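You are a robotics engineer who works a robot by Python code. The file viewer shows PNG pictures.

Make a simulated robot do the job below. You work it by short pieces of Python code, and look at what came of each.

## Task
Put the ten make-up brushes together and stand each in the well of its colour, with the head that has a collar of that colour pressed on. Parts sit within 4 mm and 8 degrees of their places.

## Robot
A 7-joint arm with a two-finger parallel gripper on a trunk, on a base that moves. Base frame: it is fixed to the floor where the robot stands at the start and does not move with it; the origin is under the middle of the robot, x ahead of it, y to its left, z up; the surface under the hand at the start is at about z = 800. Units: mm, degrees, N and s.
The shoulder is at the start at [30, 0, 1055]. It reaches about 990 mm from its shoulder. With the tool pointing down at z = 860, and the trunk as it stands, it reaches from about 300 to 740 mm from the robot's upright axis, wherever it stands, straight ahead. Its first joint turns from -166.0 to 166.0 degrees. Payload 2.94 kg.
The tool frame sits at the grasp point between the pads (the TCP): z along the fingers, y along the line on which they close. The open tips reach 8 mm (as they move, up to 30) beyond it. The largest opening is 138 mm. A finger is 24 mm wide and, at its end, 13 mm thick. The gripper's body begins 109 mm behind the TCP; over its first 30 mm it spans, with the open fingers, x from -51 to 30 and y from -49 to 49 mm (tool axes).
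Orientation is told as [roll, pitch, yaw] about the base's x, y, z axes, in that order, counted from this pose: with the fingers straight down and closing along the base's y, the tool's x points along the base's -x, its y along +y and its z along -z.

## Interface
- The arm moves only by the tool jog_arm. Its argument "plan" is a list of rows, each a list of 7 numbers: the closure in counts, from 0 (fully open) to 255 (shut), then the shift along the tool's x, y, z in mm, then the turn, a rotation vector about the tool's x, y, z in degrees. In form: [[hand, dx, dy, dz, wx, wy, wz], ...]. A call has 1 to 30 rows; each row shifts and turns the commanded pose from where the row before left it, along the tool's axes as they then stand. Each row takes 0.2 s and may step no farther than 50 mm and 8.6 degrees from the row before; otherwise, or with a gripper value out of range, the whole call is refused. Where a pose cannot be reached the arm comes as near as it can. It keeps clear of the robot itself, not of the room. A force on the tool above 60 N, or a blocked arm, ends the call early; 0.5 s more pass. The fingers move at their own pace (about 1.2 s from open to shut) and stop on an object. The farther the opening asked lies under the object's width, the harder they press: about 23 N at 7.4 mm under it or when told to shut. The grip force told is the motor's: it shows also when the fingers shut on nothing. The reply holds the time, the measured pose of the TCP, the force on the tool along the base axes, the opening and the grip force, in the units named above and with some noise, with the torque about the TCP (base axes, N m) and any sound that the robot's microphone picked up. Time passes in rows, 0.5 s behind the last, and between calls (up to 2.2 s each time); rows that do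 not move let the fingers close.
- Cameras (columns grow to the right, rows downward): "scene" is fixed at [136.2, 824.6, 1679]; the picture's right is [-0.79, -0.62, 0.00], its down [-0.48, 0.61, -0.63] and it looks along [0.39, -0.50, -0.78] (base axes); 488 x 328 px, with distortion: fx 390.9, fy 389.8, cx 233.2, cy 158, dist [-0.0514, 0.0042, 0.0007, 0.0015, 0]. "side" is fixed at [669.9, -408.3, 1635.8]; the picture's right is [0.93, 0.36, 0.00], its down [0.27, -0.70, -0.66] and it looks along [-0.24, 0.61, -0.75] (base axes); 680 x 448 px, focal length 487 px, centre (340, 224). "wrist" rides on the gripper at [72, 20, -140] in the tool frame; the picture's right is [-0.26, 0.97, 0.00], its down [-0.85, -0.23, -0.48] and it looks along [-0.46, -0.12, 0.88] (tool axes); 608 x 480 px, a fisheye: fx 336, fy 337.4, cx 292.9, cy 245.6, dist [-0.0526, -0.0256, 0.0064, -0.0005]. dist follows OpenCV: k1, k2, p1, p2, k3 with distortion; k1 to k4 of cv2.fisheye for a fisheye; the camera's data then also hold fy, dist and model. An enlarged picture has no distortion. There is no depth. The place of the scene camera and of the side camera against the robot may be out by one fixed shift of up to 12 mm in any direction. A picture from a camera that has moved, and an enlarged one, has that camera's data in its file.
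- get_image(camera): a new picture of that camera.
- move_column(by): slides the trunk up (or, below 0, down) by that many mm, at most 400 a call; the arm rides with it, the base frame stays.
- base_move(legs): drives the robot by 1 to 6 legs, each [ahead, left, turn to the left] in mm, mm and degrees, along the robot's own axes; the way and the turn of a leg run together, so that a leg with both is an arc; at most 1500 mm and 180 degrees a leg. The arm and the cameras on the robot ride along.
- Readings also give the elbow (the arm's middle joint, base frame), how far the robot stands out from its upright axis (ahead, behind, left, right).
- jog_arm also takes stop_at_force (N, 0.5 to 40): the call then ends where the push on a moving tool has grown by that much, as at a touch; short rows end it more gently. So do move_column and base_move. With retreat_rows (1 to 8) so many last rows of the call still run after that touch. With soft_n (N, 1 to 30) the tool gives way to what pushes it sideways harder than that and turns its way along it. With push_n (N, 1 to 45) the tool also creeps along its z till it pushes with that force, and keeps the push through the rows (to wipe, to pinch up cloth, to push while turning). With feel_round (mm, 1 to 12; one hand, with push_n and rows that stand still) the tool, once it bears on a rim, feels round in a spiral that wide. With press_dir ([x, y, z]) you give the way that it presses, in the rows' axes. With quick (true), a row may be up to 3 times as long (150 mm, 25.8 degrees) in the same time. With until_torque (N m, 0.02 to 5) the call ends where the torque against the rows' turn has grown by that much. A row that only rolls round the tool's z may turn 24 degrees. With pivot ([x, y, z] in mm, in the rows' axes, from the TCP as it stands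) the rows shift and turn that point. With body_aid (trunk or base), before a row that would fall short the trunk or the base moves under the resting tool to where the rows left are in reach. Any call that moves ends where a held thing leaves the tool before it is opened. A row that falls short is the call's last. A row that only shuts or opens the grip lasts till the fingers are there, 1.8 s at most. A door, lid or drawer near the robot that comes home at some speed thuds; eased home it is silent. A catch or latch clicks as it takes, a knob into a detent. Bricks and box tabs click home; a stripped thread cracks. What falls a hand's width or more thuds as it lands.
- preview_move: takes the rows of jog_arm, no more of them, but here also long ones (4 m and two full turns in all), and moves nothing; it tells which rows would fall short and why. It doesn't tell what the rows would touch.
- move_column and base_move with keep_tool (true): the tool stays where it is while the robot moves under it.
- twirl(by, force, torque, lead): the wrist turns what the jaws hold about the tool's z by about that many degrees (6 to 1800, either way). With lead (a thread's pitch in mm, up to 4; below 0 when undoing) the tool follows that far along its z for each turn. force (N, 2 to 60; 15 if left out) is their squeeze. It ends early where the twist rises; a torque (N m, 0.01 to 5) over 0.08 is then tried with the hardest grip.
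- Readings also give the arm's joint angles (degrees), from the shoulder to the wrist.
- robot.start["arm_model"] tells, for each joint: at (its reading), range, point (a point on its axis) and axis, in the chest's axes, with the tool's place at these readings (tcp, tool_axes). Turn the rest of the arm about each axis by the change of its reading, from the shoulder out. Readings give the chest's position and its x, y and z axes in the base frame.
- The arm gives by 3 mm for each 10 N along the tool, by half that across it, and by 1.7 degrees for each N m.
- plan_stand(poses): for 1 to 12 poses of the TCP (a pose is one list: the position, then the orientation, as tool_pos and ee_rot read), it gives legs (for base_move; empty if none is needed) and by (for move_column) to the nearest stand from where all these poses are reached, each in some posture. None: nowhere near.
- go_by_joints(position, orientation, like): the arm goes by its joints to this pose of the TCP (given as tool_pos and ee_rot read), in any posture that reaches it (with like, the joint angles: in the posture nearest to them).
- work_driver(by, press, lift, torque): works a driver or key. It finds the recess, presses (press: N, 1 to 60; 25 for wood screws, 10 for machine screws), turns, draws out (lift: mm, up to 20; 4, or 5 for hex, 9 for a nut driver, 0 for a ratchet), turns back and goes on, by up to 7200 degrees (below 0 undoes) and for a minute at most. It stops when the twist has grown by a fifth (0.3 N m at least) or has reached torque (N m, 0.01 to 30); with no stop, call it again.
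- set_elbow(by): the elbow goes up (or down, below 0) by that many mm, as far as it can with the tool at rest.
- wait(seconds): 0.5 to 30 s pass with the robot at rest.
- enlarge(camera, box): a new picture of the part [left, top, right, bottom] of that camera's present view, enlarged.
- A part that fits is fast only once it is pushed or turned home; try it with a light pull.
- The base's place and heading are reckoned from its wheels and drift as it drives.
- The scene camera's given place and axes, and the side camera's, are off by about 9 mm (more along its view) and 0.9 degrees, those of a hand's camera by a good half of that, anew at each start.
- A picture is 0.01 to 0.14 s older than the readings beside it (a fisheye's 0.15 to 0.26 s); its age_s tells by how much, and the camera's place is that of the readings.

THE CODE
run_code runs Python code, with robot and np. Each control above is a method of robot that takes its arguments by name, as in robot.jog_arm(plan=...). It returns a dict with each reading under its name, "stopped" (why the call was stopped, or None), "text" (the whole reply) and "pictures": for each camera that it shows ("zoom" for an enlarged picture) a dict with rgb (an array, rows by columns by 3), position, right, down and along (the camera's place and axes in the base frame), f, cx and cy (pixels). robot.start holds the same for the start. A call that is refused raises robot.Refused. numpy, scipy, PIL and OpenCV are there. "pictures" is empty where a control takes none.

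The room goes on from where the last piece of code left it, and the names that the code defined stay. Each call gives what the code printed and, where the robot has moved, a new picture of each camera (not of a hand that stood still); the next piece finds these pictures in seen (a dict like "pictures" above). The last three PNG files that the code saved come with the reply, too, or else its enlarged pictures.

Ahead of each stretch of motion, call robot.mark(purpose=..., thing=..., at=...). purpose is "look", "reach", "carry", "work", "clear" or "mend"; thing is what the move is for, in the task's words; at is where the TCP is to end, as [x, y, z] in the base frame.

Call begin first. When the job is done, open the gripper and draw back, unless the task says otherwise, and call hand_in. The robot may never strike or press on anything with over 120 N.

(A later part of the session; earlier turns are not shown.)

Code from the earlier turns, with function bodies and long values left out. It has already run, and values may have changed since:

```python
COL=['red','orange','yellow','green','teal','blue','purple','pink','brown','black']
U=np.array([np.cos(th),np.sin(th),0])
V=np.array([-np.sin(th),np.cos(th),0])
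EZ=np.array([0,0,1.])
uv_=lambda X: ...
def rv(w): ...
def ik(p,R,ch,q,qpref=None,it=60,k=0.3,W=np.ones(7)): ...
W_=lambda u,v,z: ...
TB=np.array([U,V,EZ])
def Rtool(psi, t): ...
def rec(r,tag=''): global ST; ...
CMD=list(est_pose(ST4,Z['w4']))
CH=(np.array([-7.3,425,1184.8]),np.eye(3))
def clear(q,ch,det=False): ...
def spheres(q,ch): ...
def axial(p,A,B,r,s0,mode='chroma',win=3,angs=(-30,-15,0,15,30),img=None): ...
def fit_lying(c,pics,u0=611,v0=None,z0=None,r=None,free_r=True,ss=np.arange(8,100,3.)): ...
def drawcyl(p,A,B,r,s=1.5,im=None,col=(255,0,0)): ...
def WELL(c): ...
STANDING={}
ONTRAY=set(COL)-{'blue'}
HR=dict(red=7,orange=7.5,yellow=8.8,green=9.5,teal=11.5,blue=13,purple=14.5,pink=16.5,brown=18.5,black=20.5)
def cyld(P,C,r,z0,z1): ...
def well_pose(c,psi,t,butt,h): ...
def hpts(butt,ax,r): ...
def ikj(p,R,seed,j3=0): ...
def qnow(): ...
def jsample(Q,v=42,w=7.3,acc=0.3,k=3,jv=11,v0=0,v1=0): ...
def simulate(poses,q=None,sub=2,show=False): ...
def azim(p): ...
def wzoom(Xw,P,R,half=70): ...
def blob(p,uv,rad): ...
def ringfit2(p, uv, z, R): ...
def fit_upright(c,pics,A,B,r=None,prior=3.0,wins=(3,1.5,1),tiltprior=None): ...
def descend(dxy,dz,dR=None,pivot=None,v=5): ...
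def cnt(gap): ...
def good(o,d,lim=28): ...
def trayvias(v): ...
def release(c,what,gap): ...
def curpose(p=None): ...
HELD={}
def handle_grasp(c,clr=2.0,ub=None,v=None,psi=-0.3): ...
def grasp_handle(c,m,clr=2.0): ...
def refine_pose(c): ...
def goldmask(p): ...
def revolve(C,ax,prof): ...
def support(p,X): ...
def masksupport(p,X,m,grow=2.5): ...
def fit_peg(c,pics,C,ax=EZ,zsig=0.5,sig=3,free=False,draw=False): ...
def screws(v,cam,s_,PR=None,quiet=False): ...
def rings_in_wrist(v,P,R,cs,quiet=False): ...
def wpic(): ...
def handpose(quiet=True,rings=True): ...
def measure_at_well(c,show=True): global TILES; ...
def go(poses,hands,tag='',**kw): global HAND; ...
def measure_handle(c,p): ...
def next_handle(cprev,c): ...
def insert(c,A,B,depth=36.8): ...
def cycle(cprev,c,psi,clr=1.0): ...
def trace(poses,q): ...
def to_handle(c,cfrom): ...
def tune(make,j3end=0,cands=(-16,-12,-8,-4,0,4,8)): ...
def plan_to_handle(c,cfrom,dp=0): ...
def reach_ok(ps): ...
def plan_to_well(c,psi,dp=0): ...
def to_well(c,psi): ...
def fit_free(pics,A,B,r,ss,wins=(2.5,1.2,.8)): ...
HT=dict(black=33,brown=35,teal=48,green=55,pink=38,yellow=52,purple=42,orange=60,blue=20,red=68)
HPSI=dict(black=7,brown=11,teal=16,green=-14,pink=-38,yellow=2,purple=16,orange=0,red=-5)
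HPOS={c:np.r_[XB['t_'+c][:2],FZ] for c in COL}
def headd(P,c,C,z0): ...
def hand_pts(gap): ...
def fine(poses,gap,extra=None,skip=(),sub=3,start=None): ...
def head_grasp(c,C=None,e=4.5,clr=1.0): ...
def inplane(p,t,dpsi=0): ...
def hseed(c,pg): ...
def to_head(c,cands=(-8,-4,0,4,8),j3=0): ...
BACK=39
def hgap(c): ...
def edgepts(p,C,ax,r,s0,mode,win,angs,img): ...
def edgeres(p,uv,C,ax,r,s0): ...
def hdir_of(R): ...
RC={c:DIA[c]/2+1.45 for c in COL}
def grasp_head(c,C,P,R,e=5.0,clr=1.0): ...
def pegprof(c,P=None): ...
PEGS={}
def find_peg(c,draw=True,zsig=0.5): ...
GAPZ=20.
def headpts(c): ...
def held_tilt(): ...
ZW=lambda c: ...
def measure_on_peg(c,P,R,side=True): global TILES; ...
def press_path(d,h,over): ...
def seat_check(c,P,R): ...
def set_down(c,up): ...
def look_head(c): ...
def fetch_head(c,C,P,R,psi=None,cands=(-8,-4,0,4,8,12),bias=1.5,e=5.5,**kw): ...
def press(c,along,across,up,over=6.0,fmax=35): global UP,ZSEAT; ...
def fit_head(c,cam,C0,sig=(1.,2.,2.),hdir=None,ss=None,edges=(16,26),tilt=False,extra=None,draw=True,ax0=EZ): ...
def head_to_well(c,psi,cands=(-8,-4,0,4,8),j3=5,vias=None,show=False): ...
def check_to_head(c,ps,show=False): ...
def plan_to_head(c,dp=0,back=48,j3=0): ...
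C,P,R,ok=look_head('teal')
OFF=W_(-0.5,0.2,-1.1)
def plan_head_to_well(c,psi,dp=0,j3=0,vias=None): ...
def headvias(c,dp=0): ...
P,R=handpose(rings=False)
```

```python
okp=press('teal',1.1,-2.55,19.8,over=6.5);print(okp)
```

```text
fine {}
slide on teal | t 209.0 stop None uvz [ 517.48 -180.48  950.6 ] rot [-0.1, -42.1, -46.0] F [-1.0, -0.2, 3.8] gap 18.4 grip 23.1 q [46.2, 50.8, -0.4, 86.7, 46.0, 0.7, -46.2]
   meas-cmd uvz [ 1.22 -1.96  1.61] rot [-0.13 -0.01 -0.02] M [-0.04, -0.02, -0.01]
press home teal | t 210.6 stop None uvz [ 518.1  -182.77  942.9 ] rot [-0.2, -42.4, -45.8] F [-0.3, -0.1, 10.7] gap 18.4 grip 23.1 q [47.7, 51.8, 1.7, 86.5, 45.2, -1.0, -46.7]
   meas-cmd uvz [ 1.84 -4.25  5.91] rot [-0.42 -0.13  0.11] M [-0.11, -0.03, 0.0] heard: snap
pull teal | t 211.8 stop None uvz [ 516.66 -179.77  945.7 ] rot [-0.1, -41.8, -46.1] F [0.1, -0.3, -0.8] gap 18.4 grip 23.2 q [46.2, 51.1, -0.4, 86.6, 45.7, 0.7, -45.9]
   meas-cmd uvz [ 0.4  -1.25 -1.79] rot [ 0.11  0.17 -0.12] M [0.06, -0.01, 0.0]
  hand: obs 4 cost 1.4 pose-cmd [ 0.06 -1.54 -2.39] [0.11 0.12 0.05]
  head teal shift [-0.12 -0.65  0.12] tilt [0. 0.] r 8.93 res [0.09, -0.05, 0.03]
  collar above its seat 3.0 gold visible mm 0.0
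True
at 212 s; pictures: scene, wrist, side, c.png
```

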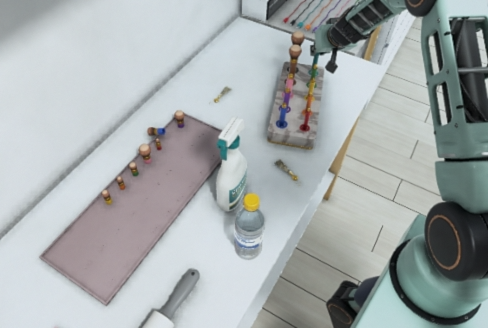

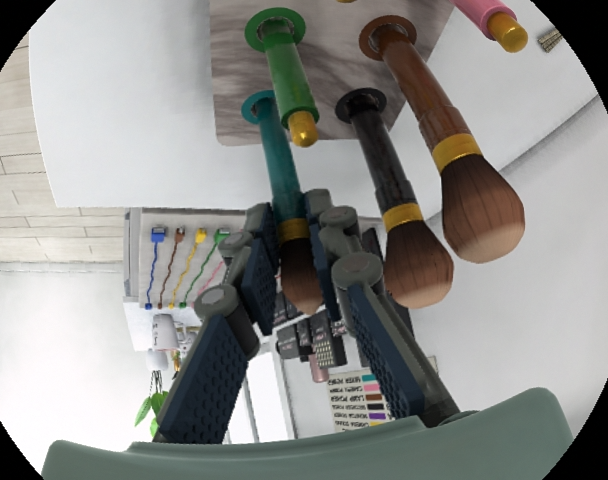

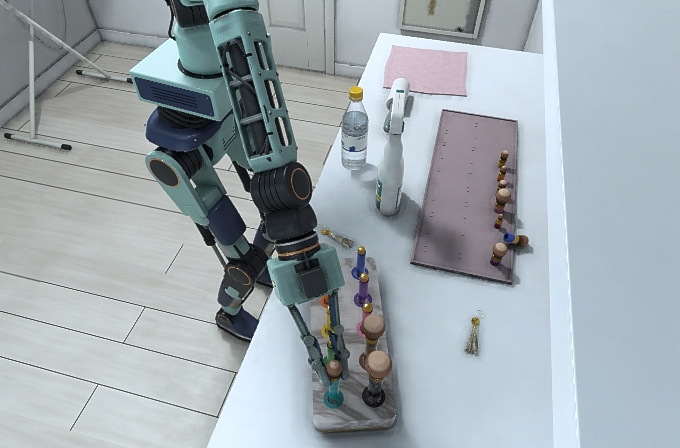

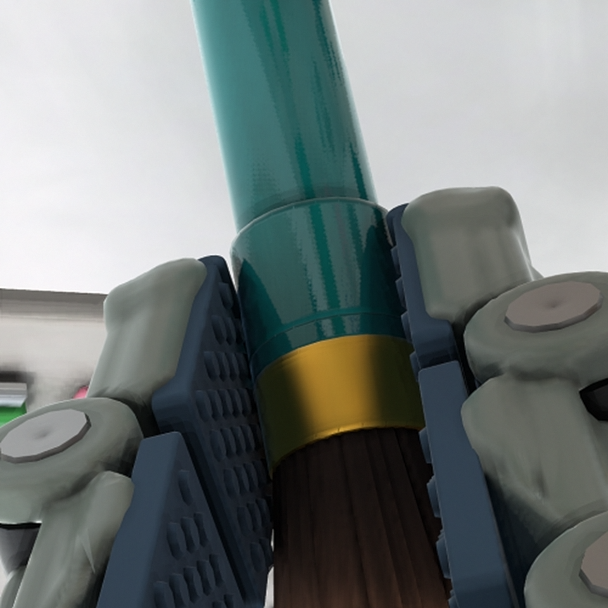

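```python
CMD[0]=CMD[0]+W_(0,-1.2,-0.3)
set_down('teal',UP-0.2)
HT['green']=60;HPSI['green']=-8
def plan_to_head(c,dp=0,back=48,j3=0):
    pg,Rg=head_grasp(c);pre=pg-OFF-BACK*Rg[:,2];qa=qnow();p0,R0_=CMD;t0=np.degrees(np.arcsin(-R0_[2,2]))
    qp=ikj(pre,Rg,hseed(c,pg),j3);h=hdir_of(Rg);z0=R0_[:,2];h0=hdir_of(R0_)
    if t0<44: q1=ik(p0-h0*32+EZ*12,R0_,CH,qa)[0];q2=ik(p0-h0*66+EZ*46,R0_,CH,q1)[0]
    else: q1=ik(p0-z0*35,R0_,CH,qa)[0];q2=ik(p0-z0*80+EZ*10,R0_,CH,q1)[0]
    Q=[qa,q1,q2]+([inplane(p0*[1,1,0]+EZ*1060+V*130,t0+2,dp/2)] if uv_(p0)[1]<-70 else [])
    Q+=headvias(c,dp)+[ikj(pre+EZ*85-h*(12 if HT[c]<50 else -15),Rtool(HPSI[c],min(72,HT[c]+17)),qp,j3),ikj(pre+EZ*22-h*(16 if HT[c]<50 else 8),Rtool(HPSI[c],HT[c]+3),qp,j3),qp]
    return jsample(Q,v=47,w=8,jv=13)
to_head('green',cands=(-12,-8,-4,0,4,8),j3=-8)
C,P,R,ok=look_head('green')
```

```text
release teal | t 212.9 stop None uvz [ 518.69 -180.43  943.5 ] rot [-0.1, -41.8, -46.1] F [0.3, 0.2, -0.8] gap 29.7 grip 0.0 q [46.5, 51.4, -0.1, 86.5, 45.6, 0.4, -46.0]
   meas-cmd uvz [ 2.43 -0.71 -0.9 ] rot [ 0.11  0.17 -0.12] M [0.02, -0.03, 0.0]
  tuned 8 rows 21
  fine {'w_black': 20.5, 'w_teal': 3.4}
  sim {'spray': 30, 'water': 134, 'wall': 128, 'shelf': 45} err 0.0 end [-15.  54. -11.  92.  26.   6. -14.] j3 -19.0 1.0
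  fine {'w_black': 21.7, 'w_brown': 21.4, 'w_teal': 3.0}
  fine {'h_pink': 11.3, 'h_orange': 17.4, 'h_green': 6.0}
  fine {'table': 5.4, 'tray': 0.8, 'rim': 17.1, 'h_pink': 2.4, 'h_orange': 7.6, 'h_green': 4.4}
  sim {'spray': 27, 'water': 131, 'wall': 137, 'shelf': 146} err 0.0 end [-14.  60. -10.  85.  27.   6. -14.] j3 -10.0 -10.0
Traceback (most recent call last):
  File "code86", line 13, in <module>
    to_head('green',cands=(-12,-8,-4,0,4,8),j3=-8)
    ~~~~~~~^^^^^^^^^^^^^^^^^^^^^^^^^^^^^^^^^^^^^^^
  File "code66", line 13, in to_head
    ps=tune(lambda dp:plan_to_head(c,dp,j3=j3),j3end=j3,cands=cands);assert check_to_head(c,ps),'path'
                                                                            ~~~~~~~~~~~~~^^^^^^
AssertionError: path
at 213 s; pictures: scene, wrist, side
```

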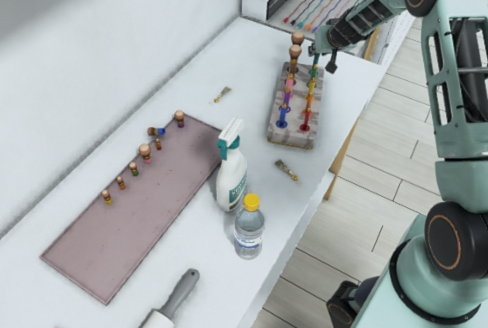

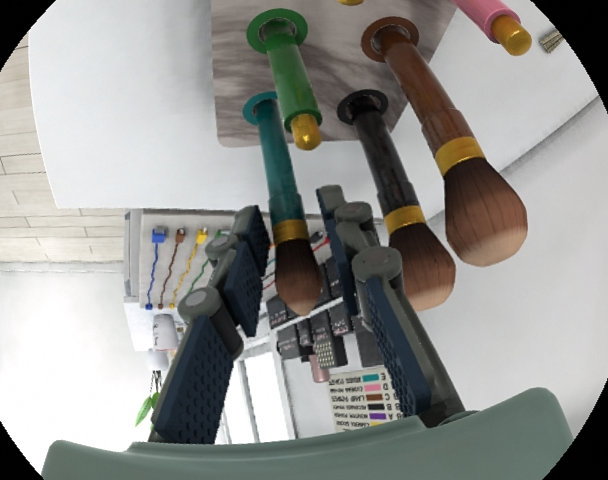

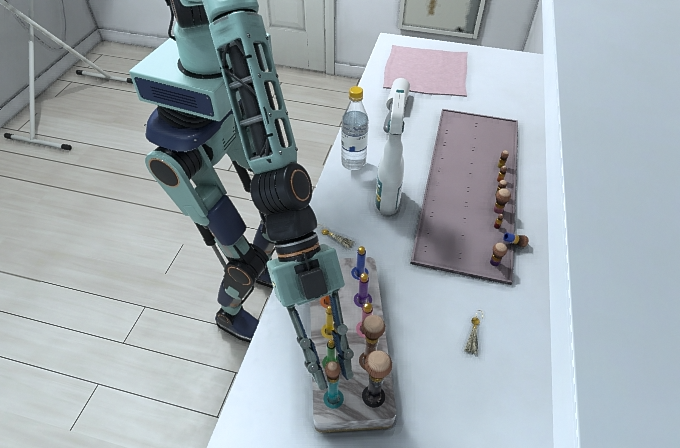

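```python
def scan(c,opts,j3s=(-10,)):
    for psi,t in opts:
        HT[c]=t;HPSI[c]=psi;pg,Rg=head_grasp(c,e=5.5);pre=pg-BACK*Rg[:,2];o=[]
        for j3 in j3s:
            try:
                q=ikj(pg,Rg,hseed(c,pg),j3);q2=ikj(pre,Rg,q,j3);a,b=clear(q,CH,True),clear(q2,CH,True);o.append((j3,q.round().astype(int).tolist(),round(min(a['spray'],b['spray'])),round(min(a['water'],b['water']))))
            except AssertionError: o.append(None)
        print(c,psi,t,*o,end=' ');fine([(pg-OFF,Rg)],hgap(c)-1,start=(pre-OFF,Rg),sub=8)
scan('green',[(-12,60),(-16,58),(-20,56),(-20,60),(-24,54),(-16,64)],(-15,0))
```

```text
green -12 60 (-15, [-16, 61, -12, 85, 17, 7, 2], 33, 131) (0, [-13, 60, -7, 85, -17, 7, 32], 32, 132)   fine {'table': 5.4, 'tray': 0.8, 'rim': 15.2, 'h_pink': 4.3, 'h_orange': 7.9, 'h_green': 3.9}
green -16 58 (-15, [-20, 61, -16, 86, 10, 4, 15], 37, 125) (0, [-18, 61, -13, 86, -16, 4, 39], 36, 125)   fine {'table': 5.4, 'tray': 0.8, 'rim': 14.2, 'h_pink': 7.1, 'h_orange': 6.4, 'h_green': 4.0}
green -20 56 (-15, [-25, 62, -20, 87, 8, 3, 25], 44, 119) (0, [-24, 62, -19, 87, -10, 3, 42], 44, 119)   fine {'table': 5.4, 'tray': 0.8, 'rim': 13.4, 'h_pink': 10.4, 'h_orange': 5.0, 'h_green': 4.1}
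green -20 60 (-15, [-21, 62, -17, 83, 3, 9, 27], 49, 133) (0, [-14, 61, -6, 83, -38, 11, 61], 45, 134)   fine {'table': 5.4, 'tray': 0.8, 'rim': 12.5, 'h_pink': 8.4, 'h_orange': 5.0, 'h_green': 4.0}
green -24 54 (-15, [-30, 64, -26, 87, 7, 3, 34], 54, 115) (0, [-29, 64, -25, 87, -7, 3, 47], 54, 115)   fine {'table': 5.4, 'tray': 0.8, 'rim': 12.8, 'h_pink': 12.2, 'h_orange': 3.6, 'h_green': 4.2}
green -16 64 (-15, [-18, 62, -15, 80, 13, 15, 11], 50, 145) (0, [-9, 61, -1, 80, -25, 16, 40], 47, 147)   fine {'table': 5.4, 'tray': 0.8, 'rim': 13.1, 'h_pink': 4.6, 'h_orange': 6.2, 'h_green': 3.9}
at 213 s; pictures: none, as the robot has not moved
```

```python
HT['green']=55;HPSI['green']=-21
def hgap(c): return 2*RC[c]+(12 if HR[c]>14 else 9.5 if c=='green' else 11)
def hseed(c,pg):
    dpsi=HPSI[c]-azim(pg);return [-azim(pg),65,0,90,dpsi*-1.2,-35,dpsi*.8] if HT[c]<50 else [-azim(pg)+dpsi,62,0,85,10,5,-dpsi]
def headvias(c,dp=0):
    v=uv_(HPOS[c])[1];Q=[inplane(W_(675,70,1045),max(42,HT[c]-2),dp)]
    if v>330: Q+=[inplane(W_(790,255 if v>420 else 270,1010),66,dp/2 if v>420 else -8)]
    if v>480 or c=='pink': Q+=[inplane(W_(780,440,995),66,dp/2 if c!='pink' else -12)]
    return Q
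to_head('green',cands=(-8,-4,0,4,8,12),j3=-21)
C,P,R,ok=look_head('green')
```

```text
tuned 12 rows 21
  fine {'w_black': 20.5, 'w_teal': 3.4}
  sim {'spray': 45, 'water': 122, 'wall': 125, 'shelf': 44} err 0.0 end [-30.  57. -24.  94.  24.   2.  11.] j3 -27.0 2.0
  fine {'w_black': 21.8, 'w_brown': 21.5, 'w_teal': 2.8}
  fine {'h_pink': 18.3, 'h_orange': 14.9, 'h_green': 7.0}
  fine {'table': 5.4, 'tray': 0.8, 'rim': 13.8, 'h_pink': 12.1, 'h_orange': 5.0, 'h_green': 4.0}
  sim {'spray': 46, 'water': 116, 'wall': 131, 'shelf': 160} err 0.0 end [-27.  63. -23.  87.  24.   2.  12.] j3 -23.0 -23.0
pre head green | t 217.5 stop None uvz [745.25 411.03 870.5 ] rot [0.0, -35.2, -14.0] F [0.1, 0.1, 0.4] gap 26.3 grip 0.1 q [-30.0, 57.3, -24.5, 93.8, 27.5, 1.8, 8.3]
   meas-cmd uvz [-0.09  0.98  1.61] rot [-0.07 -0.19 -0.09] M [0.02, -0.01, -0.01]
  hand: obs 4 cost 0.9 pose-cmd [ 0.43 -0.13 -0.13] [-0.   -0.15 -0.04]
  head green shift [-0.67 -0.99 -0.11] tilt [0. 0.] r 8.52 res [0.05, -0.01, -0.03]
at 218 s; pictures: scene, wrist, side, b.png
```

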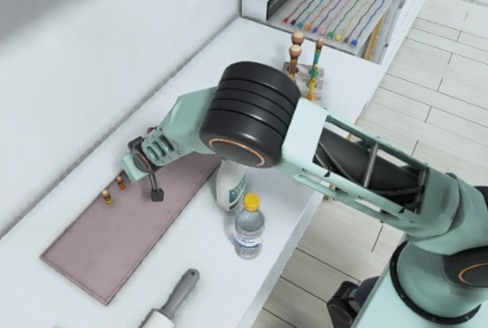

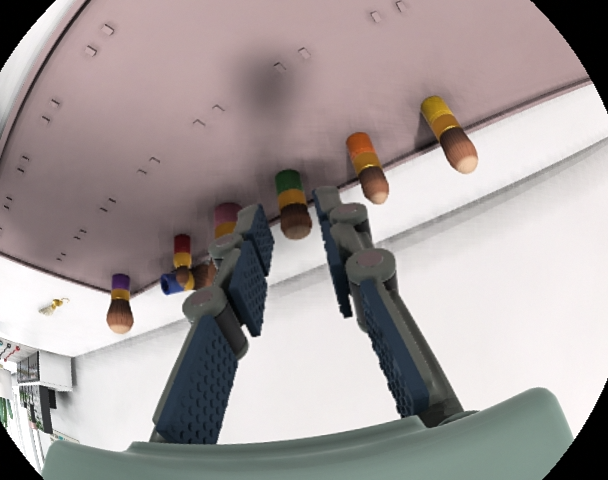

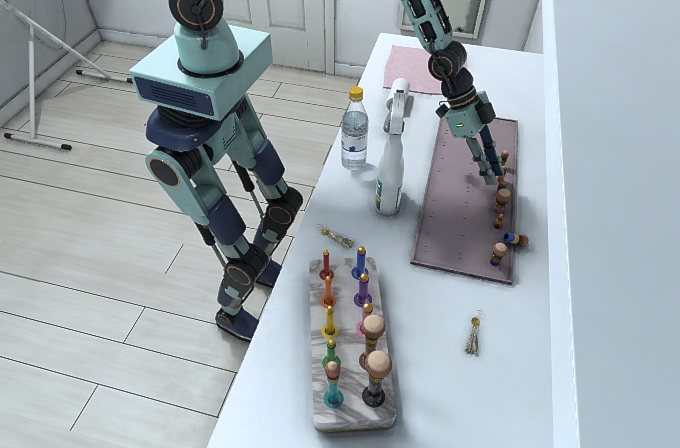

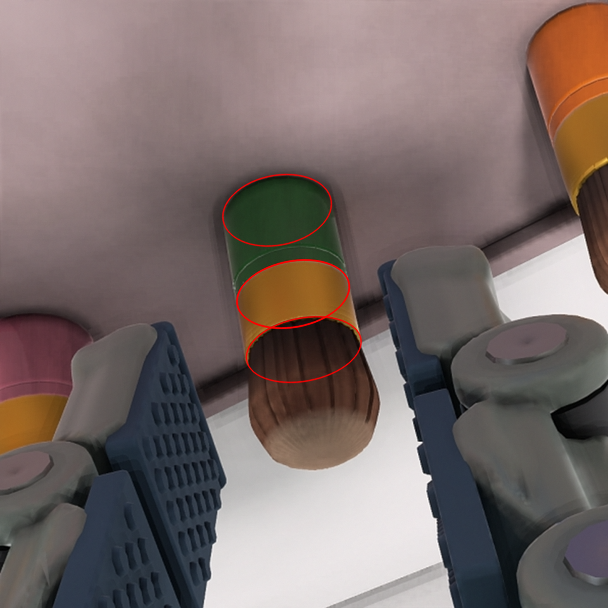

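```python
import inspect
C1,ax1=fetch_head('green',C,P,R,bias=1.5,e=4.5,psi=azim(WELL('green'))-1,cands=(-4,0,4,8,12,16))
```

```text
grasp head green | t 219.3 stop None uvz [765.34 400.77 836.8 ] rot [0.0, -34.9, -14.0] F [-0.5, 0.8, 0.0] gap 17.2 grip 22.7 q [-27.2, 63.1, -23.2, 87.3, 27.5, 2.2, 8.5]
   meas-cmd uvz [-0.38 -0.37  1.31] rot [ 0.03  0.02 -0.11] M [-0.04, -0.01, 0.02]
  tuned 0 rows 21
  sim {'spray': 46, 'water': 118, 'wall': 125, 'shelf': 45} err 0.0 end [ 38.  44.  -9.  95.  41.   9. -37.] j3 -28.0 -9.0
  fine {'table': 6.1, 'tray': 1.5, 'rim': 16.3, 'h_pink': 9.5, 'h_orange': 9.8, 'w_brown': 21.8, 'w_green': 8.0}
carry head green | t 224.1 stop None uvz [ 498.24 -124.47  962.8 ] rot [-0.3, -35.2, -44.1] F [-0.1, -0.3, 0.6] gap 17.2 grip 23.0 q [39.4, 43.7, -8.0, 94.6, 36.8, 8.4, -34.2]
   meas-cmd uvz [ 1.09 -0.54 -1.57] rot [-0.26  0.11  0.09] M [-0.01, 0.0, 0.0]
  hand: obs 4 cost 1.9 pose-cmd [-0.41 -0.57 -1.73] [-0.17  0.07  0.2 ]
  peg in wrist view: across 0.71 height 1.08 r 7.39 res 0.02
  head green shift [-0.17 -0.54  1.06] tilt [0.11 0.7 ] r 8.19 res [0.03, -0.0, -0.03, 0.02]
  side before [-0.93 -0.62 -0.11 -0.21 -0.26 -0.4 ]
  head green shift [ 0.25 -0.68  0.71] tilt [0.41 1.18] r 8.16 res [0.05, -0.01, -0.01, 0.05]
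  side after [-0.28 -0.34  0.2   0.12  0.09 -0.03]
  collar-peg (along, across, up) [ 0.95 -1.84 19.23] model [ 0.71 -1.16 18.53] tilt [0.32 1.37]
at 224 s; pictures: scene, wrist, side, a.png
```

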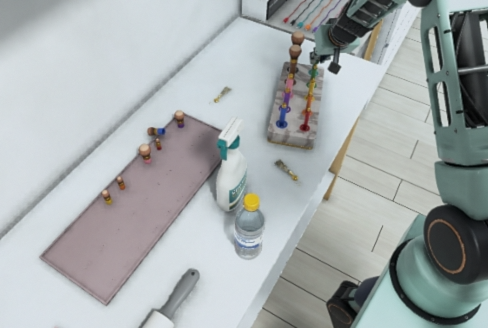

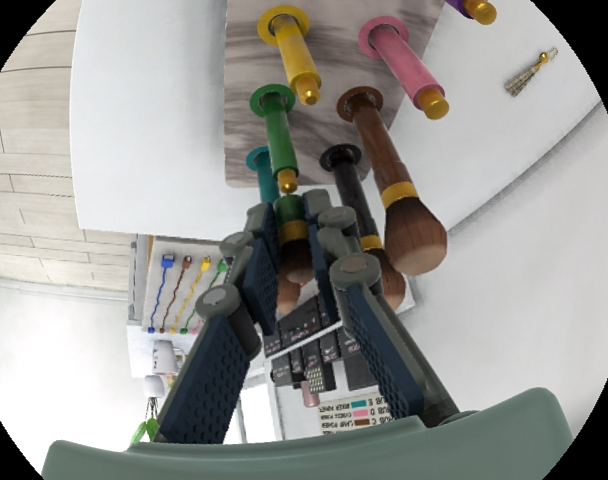

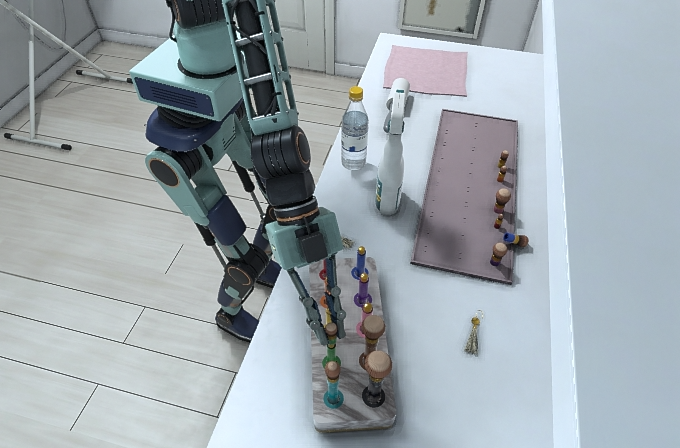

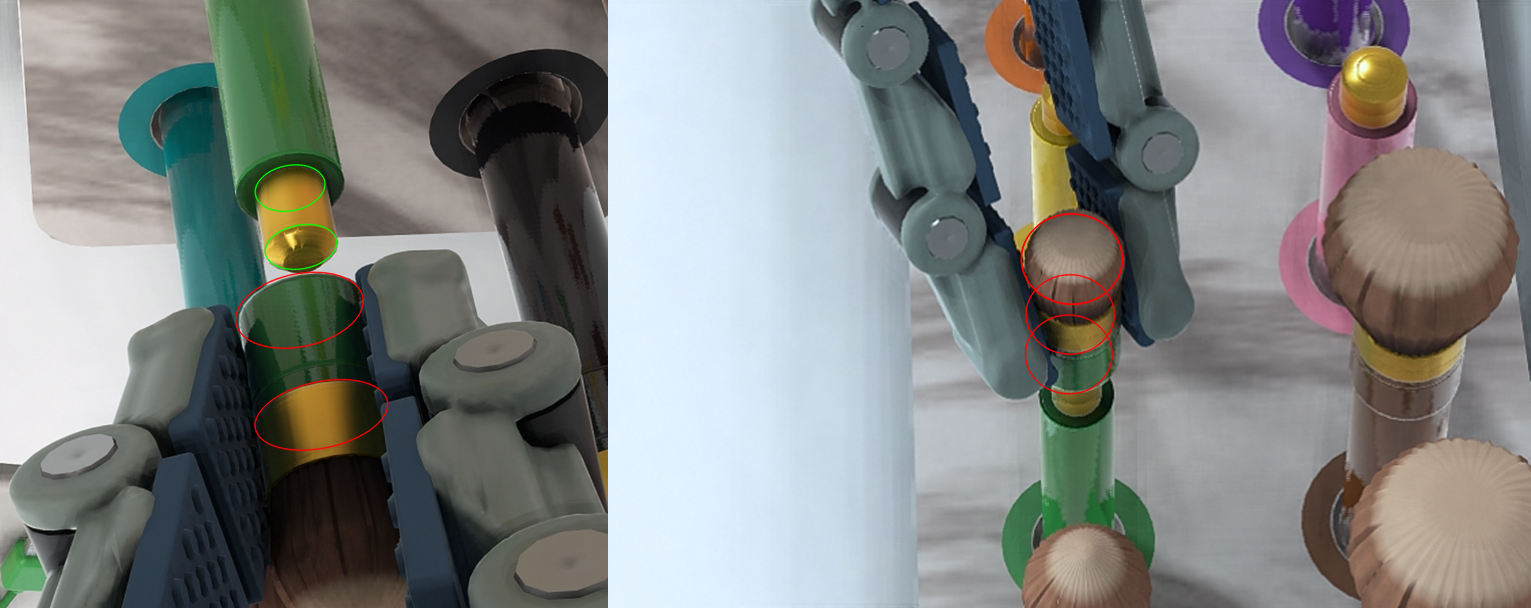

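```python
ok=press('green',0.9,-1.7,19.3,over=6.5);print(ok)
```

```text
fine {}
slide on green | t 225.5 stop None uvz [ 497.47 -121.76  951.6 ] rot [-0.2, -35.3, -44.0] F [-0.3, 0.2, 3.1] gap 17.2 grip 23.1 q [40.6, 44.7, -5.9, 95.1, 36.8, 6.2, -35.0]
   meas-cmd uvz [-0.45  0.41  1.03] rot [-0.28 -0.02  0.24] M [-0.03, -0.03, 0.01]
press home green | t 227.0 stop None uvz [ 498.94 -122.95  942.5 ] rot [-0.2, -35.6, -44.1] F [-0.5, 0.4, 7.0] gap 17.2 grip 22.4 q [41.7, 45.7, -4.4, 95.0, 36.8, 4.6, -35.4]
   meas-cmd uvz [ 1.02 -0.78  3.93] rot [-0.52 -0.2   0.14] M [-0.08, -0.06, 0.02] heard: snap
pull green | t 228.2 stop None uvz [ 499.1  -122.46  948.3 ] rot [-0.2, -35.2, -44.0] F [0.0, 0.5, -0.4] gap 17.2 grip 23.4 q [40.7, 45.0, -5.9, 94.9, 36.6, 6.3, -34.8]
   meas-cmd uvz [ 1.18 -0.3  -0.77] rot [-0.2   0.05  0.24] M [0.0, 0.05, 0.0]
  hand: obs 4 cost 1.1 pose-cmd [-0.46 -0.12 -1.3 ] [-0.18  0.03  0.31]
  head green shift [-0.05 -0.5   1.07] tilt [0. 0.] r 8.17 res [0.06, -0.05, 0.03]
  collar above its seat 5.6 gold visible mm 0.0
True
at 228 s; pictures: scene, wrist, side, c.png
```

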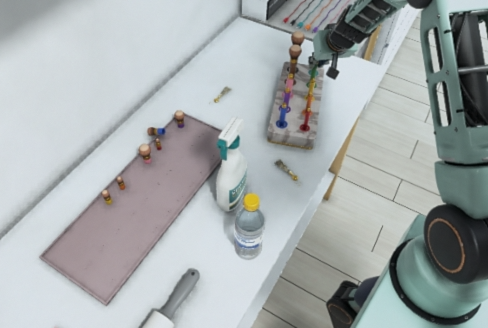

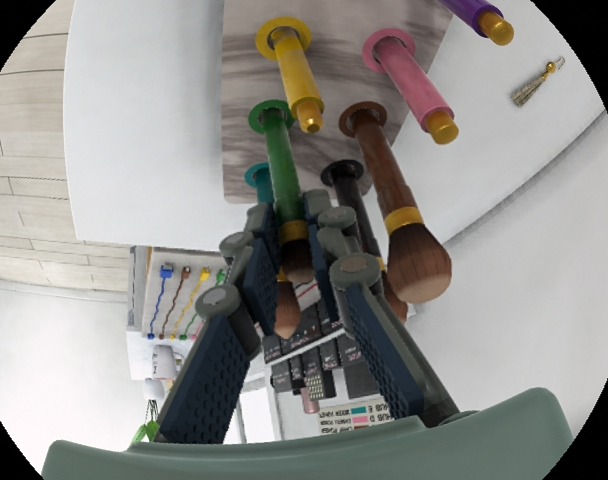

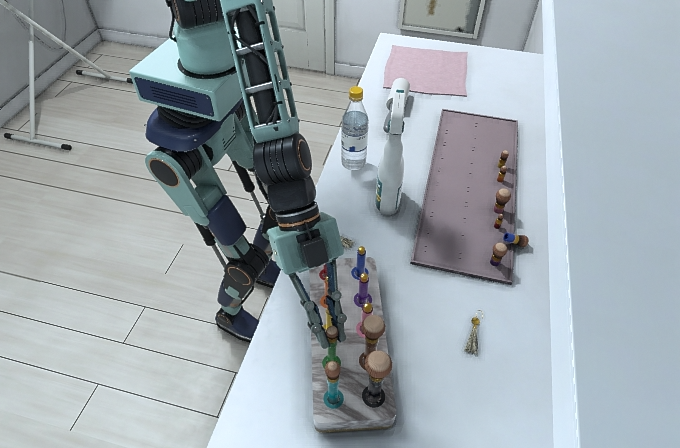

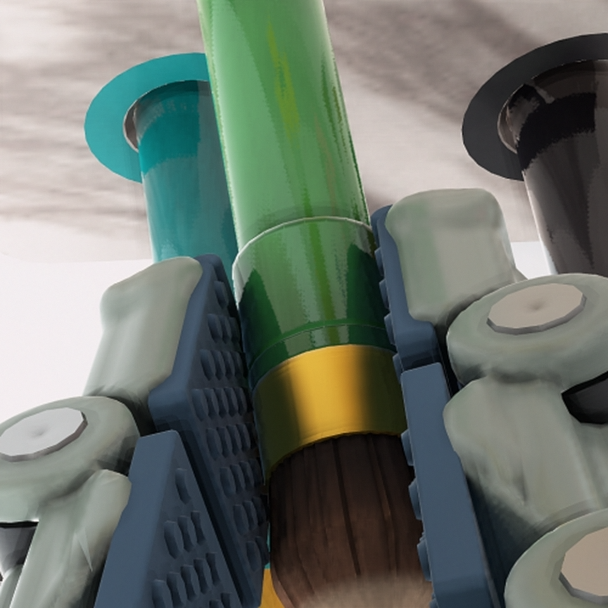

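```python
set_down('green',UP-0.2)
```

```text
release green | t 229.3 stop None uvz [ 498.43 -122.18  942.9 ] rot [0.2, -35.2, -44.3] F [0.6, 0.3, 0.1] gap 27.3 grip 0.2 q [41.9, 45.6, -4.4, 95.0, 36.6, 5.3, -35.3]
   meas-cmd uvz [ 0.51 -0.01 -0.78] rot [-0.   -0.21  0.17] M [0.0, 0.01, -0.02]
at 229 s; pictures: scene, wrist, side
```

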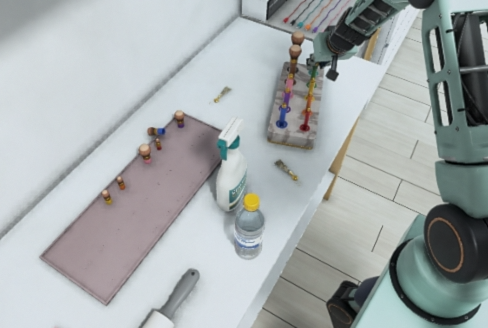

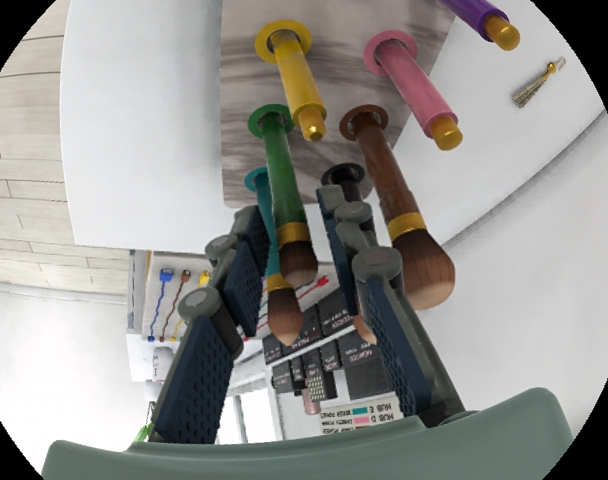

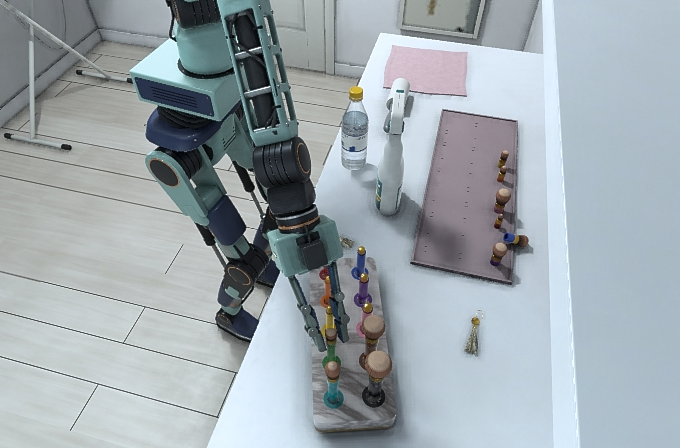

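```python
print(BACK,GAPZ,ONTRAY,STANDING)
scan('pink',[(-30,38),(-34,38),(-42,38),(-38,42),(-34,42),(-30,44),(-38,38)],j3s=(-10,-20,-28))
```

```text
39 20.0 {'pink', 'orange', 'red', 'purple', 'yellow'} {'black': 'done', 'brown': 'done', 'pink': 'bare', 'purple': 'bare', 'blue': 'bare', 'teal': 'done', 'green': 'done', 'yellow': 'bare', 'orange': 'bare', 'red': 'bare'}
pink -30 38 (-10, [-20, 65, -10, 94, 50, -30, -14], 28, 53) (-20, [-27, 67, -20, 94, 48, -24, -3], 28, 53) (-28, [-33, 69, -28, 94, 43, -20, 8], 28, 53)   fine {'table': 5.4, 'tray': 0.8, 'rim': 15.3, 'h_pink': 4.2, 'h_red': 14.7}
pink -34 38 (-10, [-21, 65, -10, 91, 61, -30, -20], 42, 65) (-20, [-28, 67, -20, 91, 61, -24, -12], 44, 65) (-28, [-34, 70, -28, 91, 59, -19, -4], 44, 65)   fine {'table': 5.4, 'tray': 0.8, 'rim': 13.8, 'h_pink': 4.2, 'h_red': 15.6}
pink -42 38 (-10, [-23, 67, -10, 86, 81, -33, -32], 66, 90) (-20, [-30, 69, -20, 86, 86, -26, -30], 74, 91) (-28, [-35, 71, -28, 86, 92, -20, -30], 76, 92)   fine {'table': 5.4, 'tray': 0.8, 'rim': 11.2, 'h_pink': 4.1, 'h_red': 18.3}
pink -38 42 (-10, [-21, 65, -10, 88, 77, -27, -34], 49, 91) (-20, [-28, 67, -20, 88, 81, -20, -30], 55, 91) (-28, [-33, 69, -28, 88, 85, -14, -28], 58, 91)   fine {'table': 5.4, 'tray': 0.8, 'rim': 12.5, 'h_pink': 3.6, 'h_red': 16.5}
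pink -34 42 (-10, [-20, 64, -10, 90, 66, -25, -27], 36, 82) (-20, [-27, 66, -20, 90, 66, -19, -19], 43, 82) (-28, [-33, 68, -28, 90, 63, -14, -10], 43, 82)   fine {'table': 5.4, 'tray': 0.8, 'rim': 13.9, 'h_pink': 3.6, 'h_red': 15.3}
pink -30 44 (-10, [-18, 63, -10, 92, 59, -22, -24], 21, 81) (-20, [-25, 65, -20, 92, 54, -16, -12], 27, 80) (-28, [-31, 67, -28, 92, 44, -12, 4], 28, 80)   fine {'table': 5.4, 'tray': 0.8, 'rim': 14.1, 'h_pink': 3.4, 'h_red': 14.3}
pink -38 38 (-10, [-22, 66, -10, 89, 71, -31, -26], 55, 79) (-20, [-29, 68, -20, 89, 74, -24, -21], 60, 79) (-28, [-35, 70, -28, 89, 76, -19, -17], 60, 79)   fine {'table': 5.4, 'tray': 0.8, 'rim': 12.4, 'h_pink': 4.1, 'h_red': 16.8}
at 229 s; pictures: none, as the robot has not moved
```

```python
c='pink';HT[c]=38;HPSI[c]=-35
for j3 in(-10,-18):
    ps=tune(lambda dp:plan_to_head(c,dp,j3=j3),j3end=j3,cands=(-12,-8,-4,0,4,8));print(j3,check_to_head(c,ps,show=(j3==-10)))
```

```text
tuned 0 rows 30
  fine {'w_brown': 21.3, 'w_green': 3.0}
    [ 495. -118.  952.] [ 41.  44.  -6.  96.  37.   6. -35.]
    [ 488. -108.  971.] [ 40.  41.  -7.  99.  36.   7. -34.]
    [ 481.  -88. 1002.] [ 37.  35.  -9. 103.  36.   9. -34.]
    [ 486.  -52. 1030.] [ 33.  30. -12. 107.  35.  12. -32.]
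    [ 508.  -16. 1046.] [ 28.  26. -13. 109.  33.  12. -31.]
    [ 547.    8. 1051.] [ 25.  27. -11. 109.  33.   9. -32.]
    [ 590.   27. 1050.] [ 25.  29.  -7. 107.  33.   5. -33.]
    [ 631.   48. 1047.] [ 23.  31.  -5. 104.  33.   4. -33.]
    [ 669.   74. 1041.] [ 18.  34.  -6. 100.  34.   5. -31.]
    [ 703.  104. 1033.] [ 12.  38. -11.  95.  34.   9. -28.]
    [ 733.  139. 1026.] [  4.  41. -16.  89.  33.  15. -24.]
    [ 757.  179. 1019.] [ -2.  44. -21.  84.  31.  22. -18.]
    [ 774.  222. 1014.] [ -7.  47. -24.  79.  29.  28. -13.]
    [ 784.  267. 1009.] [-11.  49. -26.  75.  28.  33.  -9.]
    [ 790.  313. 1006.] [-15.  50. -26.  73.  26.  36.  -6.]
    [ 792.  359. 1001.] [-18.  50. -25.  74.  26.  36.  -5.]
    [794. 405. 997.] [-20.  50. -23.  75.  28.  34.  -6.]
    [797. 451. 995.] [-19.  48. -17.  77.  31.  30.  -9.]
    [805. 487. 997.] [-17.  47. -11.  80.  35.  24. -14.]
    [ 814.  503. 1000.] [-14.  47.  -6.  82.  39.  17. -18.]
    [ 821.  505. 1002.] [-13.  46.  -2.  84.  41.  10. -20.]
    [824. 493. 999.] [-13.  46.  -1.  87.  42.   4. -19.]
    [818. 470. 988.] [-18.  47.  -8.  89.  45.  -1. -15.]
    [800. 439. 967.] [-28.  49. -22.  92.  50.  -0. -11.]
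    [772. 410. 942.] [-39.  55. -36.  94.  55.   3.  -5.]
    [743. 387. 915.] [-47.  62. -46.  97.  58.   5.   1.]
    [728. 374. 891.] [-50.  67. -47.  99.  60.   1.   4.]
    [729. 373. 876.] [-48.  67. -42.  99.  60.  -7.   4.]
    [733. 375. 865.] [-45.  67. -38.  99.  58. -12.   5.]
    [737. 374. 858.] [-44.  68. -37.  98.  57. -14.   6.]
  sim {'spray': 56, 'water': 68, 'wall': 75, 'shelf': 41} err 0.0 end [-44.  68. -37.  98.  57. -14.   6.] j3 -47.0 -1.0
  fine {'w_green': 1.9}
  fine {'h_pink': 9.6}
  fine {'table': 5.4, 'tray': 0.8, 'rim': 13.8, 'h_pink': 4.7, 'h_red': 16.2}
  sim {'spray': 48, 'water': 73, 'wall': 128, 'shelf': 210} err 0.0 end [-40.  73. -37.  91.  57. -13.   6.] j3 -37.0 -37.0
-10 False
  tuned 8 rows 33
  fine {'w_brown': 21.3, 'w_green': 3.0}
  sim {'spray': 56, 'water': 68, 'wall': 78, 'shelf': 41} err 0.0 end [-44.  68. -36.  98.  58. -15.   5.] j3 -50.0 -1.0
  fine {'w_green': 2.0}
  fine {'h_pink': 9.6}
  fine {'table': 5.4, 'tray': 0.8, 'rim': 13.8, 'h_pink': 4.7, 'h_red': 16.2}
  sim {'spray': 48, 'water': 73, 'wall': 128, 'shelf': 209} err 0.0 end [-40.  73. -36.  91.  58. -13.   4.] j3 -36.0 -36.0
-18 False
at 229 s; pictures: none, as the robot has not moved
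```

```python
def plan_pink(dp,tv=34,j3=-10):
    c='pink';pg,Rg=head_grasp(c);pre=pg-OFF-BACK*Rg[:,2];qa=qnow();p0,R0_=CMD
    qp=ikj(pre,Rg,hseed(c,pg),j3);h=hdir_of(Rg);z0=R0_[:,2]
    q1=ik(p0-z0*35,R0_,CH,qa)[0];q2=ik(p0-z0*80+EZ*10,R0_,CH,q1)[0]
    Q=[qa,q1,q2,inplane(p0*[1,1,0]+EZ*1060+V*130,46,dp/2),inplane(W_(690,100,1040),tv+3,dp),inplane(W_(775,290,1020),tv,dp/2-3)]
    Q+=[ikj(pre+EZ*125+U*25+V*10,Rtool(HPSI[c]+12,tv+1),qp,j3),ikj(pre+EZ*35-h*14,Rtool(HPSI[c],HT[c]-1),qp,j3),qp]
    return jsample(Q,v=47,w=8,jv=13)
ps=tune(plan_pink,j3end=-10,cands=(-12,-8,-4,0,4,8,12));print(check_to_head('pink',ps,show=True))
```

```text
tuned -12 rows 20
  fine {'w_brown': 21.3, 'w_green': 3.0}
    [ 495. -118.  952.] [ 41.  44.  -6.  96.  37.   6. -35.]
    [ 488. -108.  971.] [ 40.  41.  -7.  99.  36.   7. -34.]
    [ 480.  -89. 1002.] [ 38.  35.  -9. 104.  36.   7. -34.]
    [ 486.  -53. 1031.] [ 35.  29.  -8. 110.  37.   3. -33.]
    [ 510.  -17. 1046.] [ 33.  25.  -4. 115.  38.  -3. -33.]
    [ 547.   11. 1052.] [ 30.  26.  -2. 116.  38.  -8. -32.]
    [ 587.   34. 1052.] [ 26.  28.  -1. 114.  39. -12. -32.]
    [ 626.   60. 1049.] [ 22.  30.   0. 112.  41. -14. -32.]
    [ 663.   89. 1044.] [ 19.  33.   1. 109.  42. -17. -32.]
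    [ 695.  122. 1039.] [ 16.  35.   3. 107.  42. -19. -33.]
    [ 721.  161. 1034.] [ 13.  37.   4. 106.  41. -21. -33.]
    [ 742.  202. 1028.] [ 11.  38.   6. 105.  40. -23. -32.]
    [ 758.  245. 1021.] [  8.  40.   8. 105.  40. -24. -33.]
    [ 768.  290. 1012.] [  5.  41.   9. 105.  41. -27. -33.]
    [770. 334. 996.] [  0.  43.   9. 105.  45. -30. -34.]
    [761. 368. 967.] [ -5.  46.   9. 104.  52. -35. -34.]
    [745. 380. 926.] [ -8.  51.   9. 103.  58. -40. -32.]
    [736. 379. 890.] [ -9.  56.   9. 101.  60. -43. -31.]
    [735. 376. 867.] [ -9.  59.   9.  99.  61. -44. -30.]
    [737. 374. 858.] [ -9.  60.   9.  98.  60. -44. -30.]
  sim {'spray': 21, 'water': 68, 'wall': 123, 'shelf': 132} err 0.0 end [ -9.  60.   9.  98.  60. -44. -30.] j3 -9.0 9.0
  fine {'w_green': 2.0}
  fine {'h_pink': 9.6}
  fine {'table': 5.4, 'tray': 0.8, 'rim': 13.8, 'h_pink': 4.7, 'h_red': 16.2}
  sim {'spray': 28, 'water': 71, 'wall': 128, 'shelf': 192} err 0.0 end [ -8.  65.   8.  91.  60. -41. -31.] j3 8.0 8.0
False
at 229 s; pictures: none, as the robot has not moved
```

```python
for tv in(38,42,46):
    ps=tune(lambda dp:plan_pink(dp,tv),j3end=-15,cands=(-20,-16,-12,-8,-4,0,4));o=simulate(ps,show=(tv==42));fine(ps,hgap('pink'))
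```

```text
tuned -20 rows 20
  sim {'spray': 27, 'water': 68, 'wall': 124, 'shelf': 120} err 0.0 end [-23.  60.  -9.  98.  63. -33. -20.] j3 -22.0 -6.0
  fine {'h_pink': 9.6, 'w_brown': 20.7, 'w_green': 4.7}
  tuned -12 rows 20
    [ 495. -118.  952.] [ 41.  44.  -6.  96.  37.   6. -35.]
    [ 488. -108.  972.] [ 40.  40.  -7.  99.  36.   7. -34.]
    [ 480.  -89. 1002.] [ 38.  35.  -9. 104.  36.   7. -34.]
    [ 486.  -53. 1031.] [ 35.  29.  -8. 111.  37.   3. -33.]
    [ 510.  -16. 1045.] [ 32.  25.  -6. 115.  38.  -2. -32.]
    [ 547.   12. 1048.] [ 27.  26.  -5. 114.  39.  -4. -31.]
    [ 587.   36. 1046.] [ 22.  28.  -7. 111.  41.  -4. -31.]
    [ 626.   61. 1043.] [ 15.  31. -10. 108.  43.  -3. -31.]
    [ 663.   91. 1040.] [  9.  33. -13. 105.  45.  -3. -31.]
    [ 695.  124. 1036.] [  5.  35. -13. 103.  45.  -3. -31.]
    [ 723.  161. 1033.] [  3.  37. -11. 101.  45.  -4. -31.]
    [ 746.  202. 1029.] [  1.  38.  -9. 100.  44.  -6. -31.]
    [ 763.  245. 1024.] [ -2.  39.  -8. 100.  45.  -7. -31.]
    [ 772.  290. 1016.] [ -8.  40. -10.  99.  47.  -9. -31.]
    [772. 334. 999.] [-17.  42. -15. 100.  53. -10. -32.]
    [761. 366. 968.] [-25.  46. -19. 101.  62. -13. -31.]
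    [744. 377. 926.] [-28.  51. -17. 101.  66. -21. -27.]
    [735. 378. 890.] [-28.  56. -15. 101.  65. -28. -20.]
    [735. 376. 867.] [-28.  60. -15.  99.  64. -29. -17.]
    [737. 374. 858.] [-27.  61. -14.  98.  64. -29. -17.]
  sim {'spray': 29, 'water': 68, 'wall': 122, 'shelf': 104} err 0.0 end [-27.  61. -14.  98.  64. -29. -17.] j3 -19.0 -5.0
  fine {'h_pink': 9.6, 'w_brown': 20.7, 'w_green': 4.8}
  tuned 4 rows 24
  sim {'spray': 32, 'water': 68, 'wall': 110, 'shelf': 94} err 0.0 end [-35.  63. -24.  98.  63. -23. -10.] j3 -31.0 4.0
  fine {'h_pink': 9.6, 'w_brown': 20.7, 'w_green': 5.1}
at 229 s; pictures: none, as the robot has not moved
```

```python
HPSI['pink']=-36
def plan_pink(dp,tv=40,j3=-10):
    c='pink';pg,Rg=head_grasp(c);pre=pg-OFF-BACK*Rg[:,2];qa=qnow();p0,R0_=CMD
    qp=ikj(pre,Rg,hseed(c,pg),j3);h=hdir_of(Rg);z0=R0_[:,2]
    q1=ik(p0-z0*35,R0_,CH,qa)[0];q2=ik(p0-z0*80+EZ*10,R0_,CH,q1)[0]
    Q=[qa,q1,q2,inplane(p0*[1,1,0]+EZ*1060+V*130,46,dp/2),inplane(W_(690,100,1040),tv+3,dp),inplane(W_(775,300,1025),tv,dp/2-8)]
    Q+=[ikj(pre+EZ*125+U*28+V*25,Rtool(HPSI[c]+2,tv),qp,j3),ikj(pre+EZ*35-h*14,Rtool(HPSI[c],HT[c]-1),qp,j3),qp]
    return jsample(Q,v=47,w=8,jv=13)
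c='pink';ps=tune(plan_pink,j3end=-15,cands=(-16,-12,-8,-4,0,4));o=simulate(ps,show=True);d=fine(ps,hgap('pink'))
pg,Rg=head_grasp(c);d3=fine([(pg-OFF,Rg)],hgap(c),start=ps[-1],sub=8);o2=simulate([(pg-OFF,Rg)],q=o[2][-1])
if o[0]>35 and o2[0]>35 and min(d.values())>4 and abs(o[2][:,2]).max()<30 and reach_ok(ps):
    robot.mark(purpose='reach',thing='pink head',at=pg.round().tolist())
    r=go(ps,cnt(hgap(c)),'pre head pink');C,P,R,ok=look_head(c)
```

```text
tuned -8 rows 21
    [ 495. -118.  951.] [ 41.  44.  -6.  96.  37.   6. -35.]
    [ 488. -109.  970.] [ 40.  41.  -7.  99.  36.   7. -34.]
    [480. -91. 999.] [ 38.  35.  -9. 103.  36.   7. -34.]
    [ 480.  -58. 1028.] [ 35.  29.  -9. 110.  36.   4. -33.]
    [ 502.  -22. 1044.] [ 34.  25.  -5. 115.  37.  -1. -34.]
    [ 537.    6. 1050.] [ 32.  25.  -2. 115.  37.  -4. -33.]
    [ 576.   29. 1051.] [ 27.  27.  -2. 113.  38.  -6. -33.]
    [ 615.   52. 1049.] [ 22.  29.  -3. 110.  40.  -6. -33.]
    [ 651.   79. 1046.] [ 17.  32.  -4. 107.  42.  -7. -34.]
    [ 684.  110. 1042.] [ 13.  34.  -5. 105.  43.  -7. -34.]
    [ 712.  146. 1039.] [  8.  35.  -6. 103.  45.  -8. -34.]
    [ 736.  184. 1035.] [  4.  37.  -6. 102.  46.  -9. -35.]
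    [ 755.  225. 1031.] [ -1.  38.  -7. 101.  49. -11. -35.]
    [ 769.  268. 1025.] [ -7.  40. -10. 100.  53. -12. -36.]
    [ 777.  311. 1015.] [-16.  42. -15.  99.  62. -13. -38.]
    [775. 352. 996.] [-25.  45. -20.  98.  77. -15. -43.]
    [761. 378. 963.] [-29.  49. -19.  98.  83. -21. -42.]
    [743. 382. 922.] [-31.  54. -18.  99.  77. -25. -31.]
    [735. 380. 888.] [-31.  58. -17.  99.  70. -28. -22.]
    [736. 376. 866.] [-30.  60. -17.  98.  67. -28. -18.]
    [738. 374. 858.] [-29.  62. -16.  97.  67. -28. -18.]
  sim {'spray': 26, 'water': 72, 'wall': 116, 'shelf': 107} err 0.0 end [-29.  62. -16.  97.  67. -28. -18.] j3 -20.0 -2.0
  fine {'h_pink': 9.6, 'w_brown': 20.7, 'w_green': 5.0}
  fine {'table': 5.4, 'tray': 0.8, 'rim': 13.4, 'h_pink': 4.7, 'h_red': 16.5}
  sim {'spray': 52, 'water': 77, 'wall': 127, 'shelf': 197} err 0.0 end [-27.  67. -17.  90.  67. -26. -19.] j3 -17.0 -17.0
at 229 s; pictures: none, as the robot has not moved
```

```python
print([round(clear(q,CH,True)['spray']) for q in o[2]])
q=o[2][int(np.argmin([clear(q,CH,True)['spray'] for q in o[2]]))];S=spheres(q,CH);print(np.c_[S[:,:3]@TB.T,S[:,3]].round())
```

```text
[245, 242, 234, 206, 171, 138, 110, 85, 63, 39, 27, 35, 49, 61, 69, 72, 77, 71, 63, 61, 61]
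[[ 301.  352. 1459.   58.]
 [ 323.  343. 1437.   58.]
 [ 344.  334. 1416.   58.]
 [ 366.  324. 1394.   58.]
 [ 387.  315. 1372.   58.]
 [ 409.  306. 1350.   58.]
 [ 430.  296. 1329.   58.]
 [ 452.  287. 1307.   58.]
 [ 474.  278. 1285.   58.]
 [ 495.  269. 1264.   58.]
 [ 517.  259. 1242.   58.]
 [ 538.  250. 1220.   58.]
 [ 538.  250. 1220.   62.]
 [ 559.  238. 1199.   45.]
 [ 578.  226. 1179.   45.]
 [ 594.  217. 1162.   45.]
 [ 594.  187. 1142.   32.]
 [ 611.  177. 1164.   32.]
 [ 620.  230. 1142.   32.]
 [ 637.  220. 1164.   32.]
 [ 614.  175. 1120.   32.]
 [ 631.  165. 1143.   32.]
 [ 640.  218. 1121.   32.]
 [ 657.  207. 1143.   32.]
 [ 578.  251. 1083.   24.]
 [ 641.  158. 1099.   18.]
 [ 668.  202. 1099.   18.]
 [ 660.  146. 1079.   18.]
 [ 687.  191. 1079.   18.]
 [ 679.  135. 1059.   18.]
 [ 706.  179. 1059.   18.]
 [ 699.  123. 1039.   18.]
 [ 726.  168. 1039.   18.]
 [ 710.  116. 1027.   18.]
 [ 737.  161. 1027.   18.]]
at 229 s; pictures: none, as the robot has not moved
```

```python
def plan_pink(dp,tv=40,j3=-10):
    c='pink';pg,Rg=head_grasp(c);pre=pg-OFF-BACK*Rg[:,2];qa=qnow();p0,R0_=CMD
    qp=ikj(pre,Rg,hseed(c,pg),j3);h=hdir_of(Rg);z0=R0_[:,2]
    q1=ik(p0-z0*35,R0_,CH,qa)[0];q2=ik(p0-z0*80+EZ*10,R0_,CH,q1)[0]
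    Q=[qa,q1,q2,inplane(p0*[1,1,0]+EZ*1060+V*130,46,dp/2),inplane(W_(720,100,1050),tv+3,dp),inplane(W_(790,300,1035),tv,dp/2-6)]
    Q+=[ikj(pre+EZ*125+U*25+V*15,Rtool(HPSI[c]+6,tv),qp,j3),ikj(pre+EZ*35-h*14,Rtool(HPSI[c],HT[c]-1),qp,j3),qp]
    return jsample(Q,v=47,w=8,jv=13)
c='pink';ps=tune(plan_pink,j3end=-15,cands=(-16,-12,-8,-4,0,4));o=simulate(ps);d=fine(ps,hgap('pink'))
pg,Rg=head_grasp(c);d3=fine([(pg-OFF,Rg)],hgap(c),start=ps[-1],sub=8);o2=simulate([(pg-OFF,Rg)],q=o[2][-1])
if o[0]>35 and o2[0]>35 and min(d.values())>4 and abs(o[2][:,2]).max()<30 and reach_ok(ps):
    robot.mark(purpose='reach',thing='pink head',at=pg.round().tolist())
    r=go(ps,cnt(hgap(c)),'pre head pink');C,P,R,ok=look_head(c)
```

```text
tuned -4 rows 21
  sim {'spray': 46, 'water': 72, 'wall': 104, 'shelf': 94} err 0.0 end [-26.  61. -13.  97.  66. -30. -20.] j3 -17.0 2.0
  fine {'h_pink': 9.6, 'w_brown': 20.7, 'w_green': 4.9}
  fine {'table': 5.4, 'tray': 0.8, 'rim': 13.4, 'h_pink': 4.7, 'h_red': 16.5}
  sim {'spray': 50, 'water': 76, 'wall': 127, 'shelf': 195} err 0.0 end [-24.  66. -13.  90.  66. -28. -21.] j3 -13.0 -13.0
pre head pink | t 233.9 stop None uvz [737.06 374.36 859.  ] rot [0.4, -51.9, -29.0] F [0.5, -0.1, -0.3] gap 33.2 grip 0.0 q [-21.4, 60.2, -6.1, 97.3, 65.1, -34.7, -22.9]
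   meas-cmd uvz [-0.59 -0.01  1.42] rot [ 0.26 -0.06  0.22] M [-0.02, -0.01, 0.0]
  hand: obs 4 cost 0.8 pose-cmd [0.22 0.41 0.39] [ 0.15 -0.11  0.18]
  head pink shift [ 0.19  0.63 -1.25] tilt [-0. -0.] r 10.47 res [0.07, 0.03, -0.03]
at 234 s; pictures: scene, wrist, side, b.png
```

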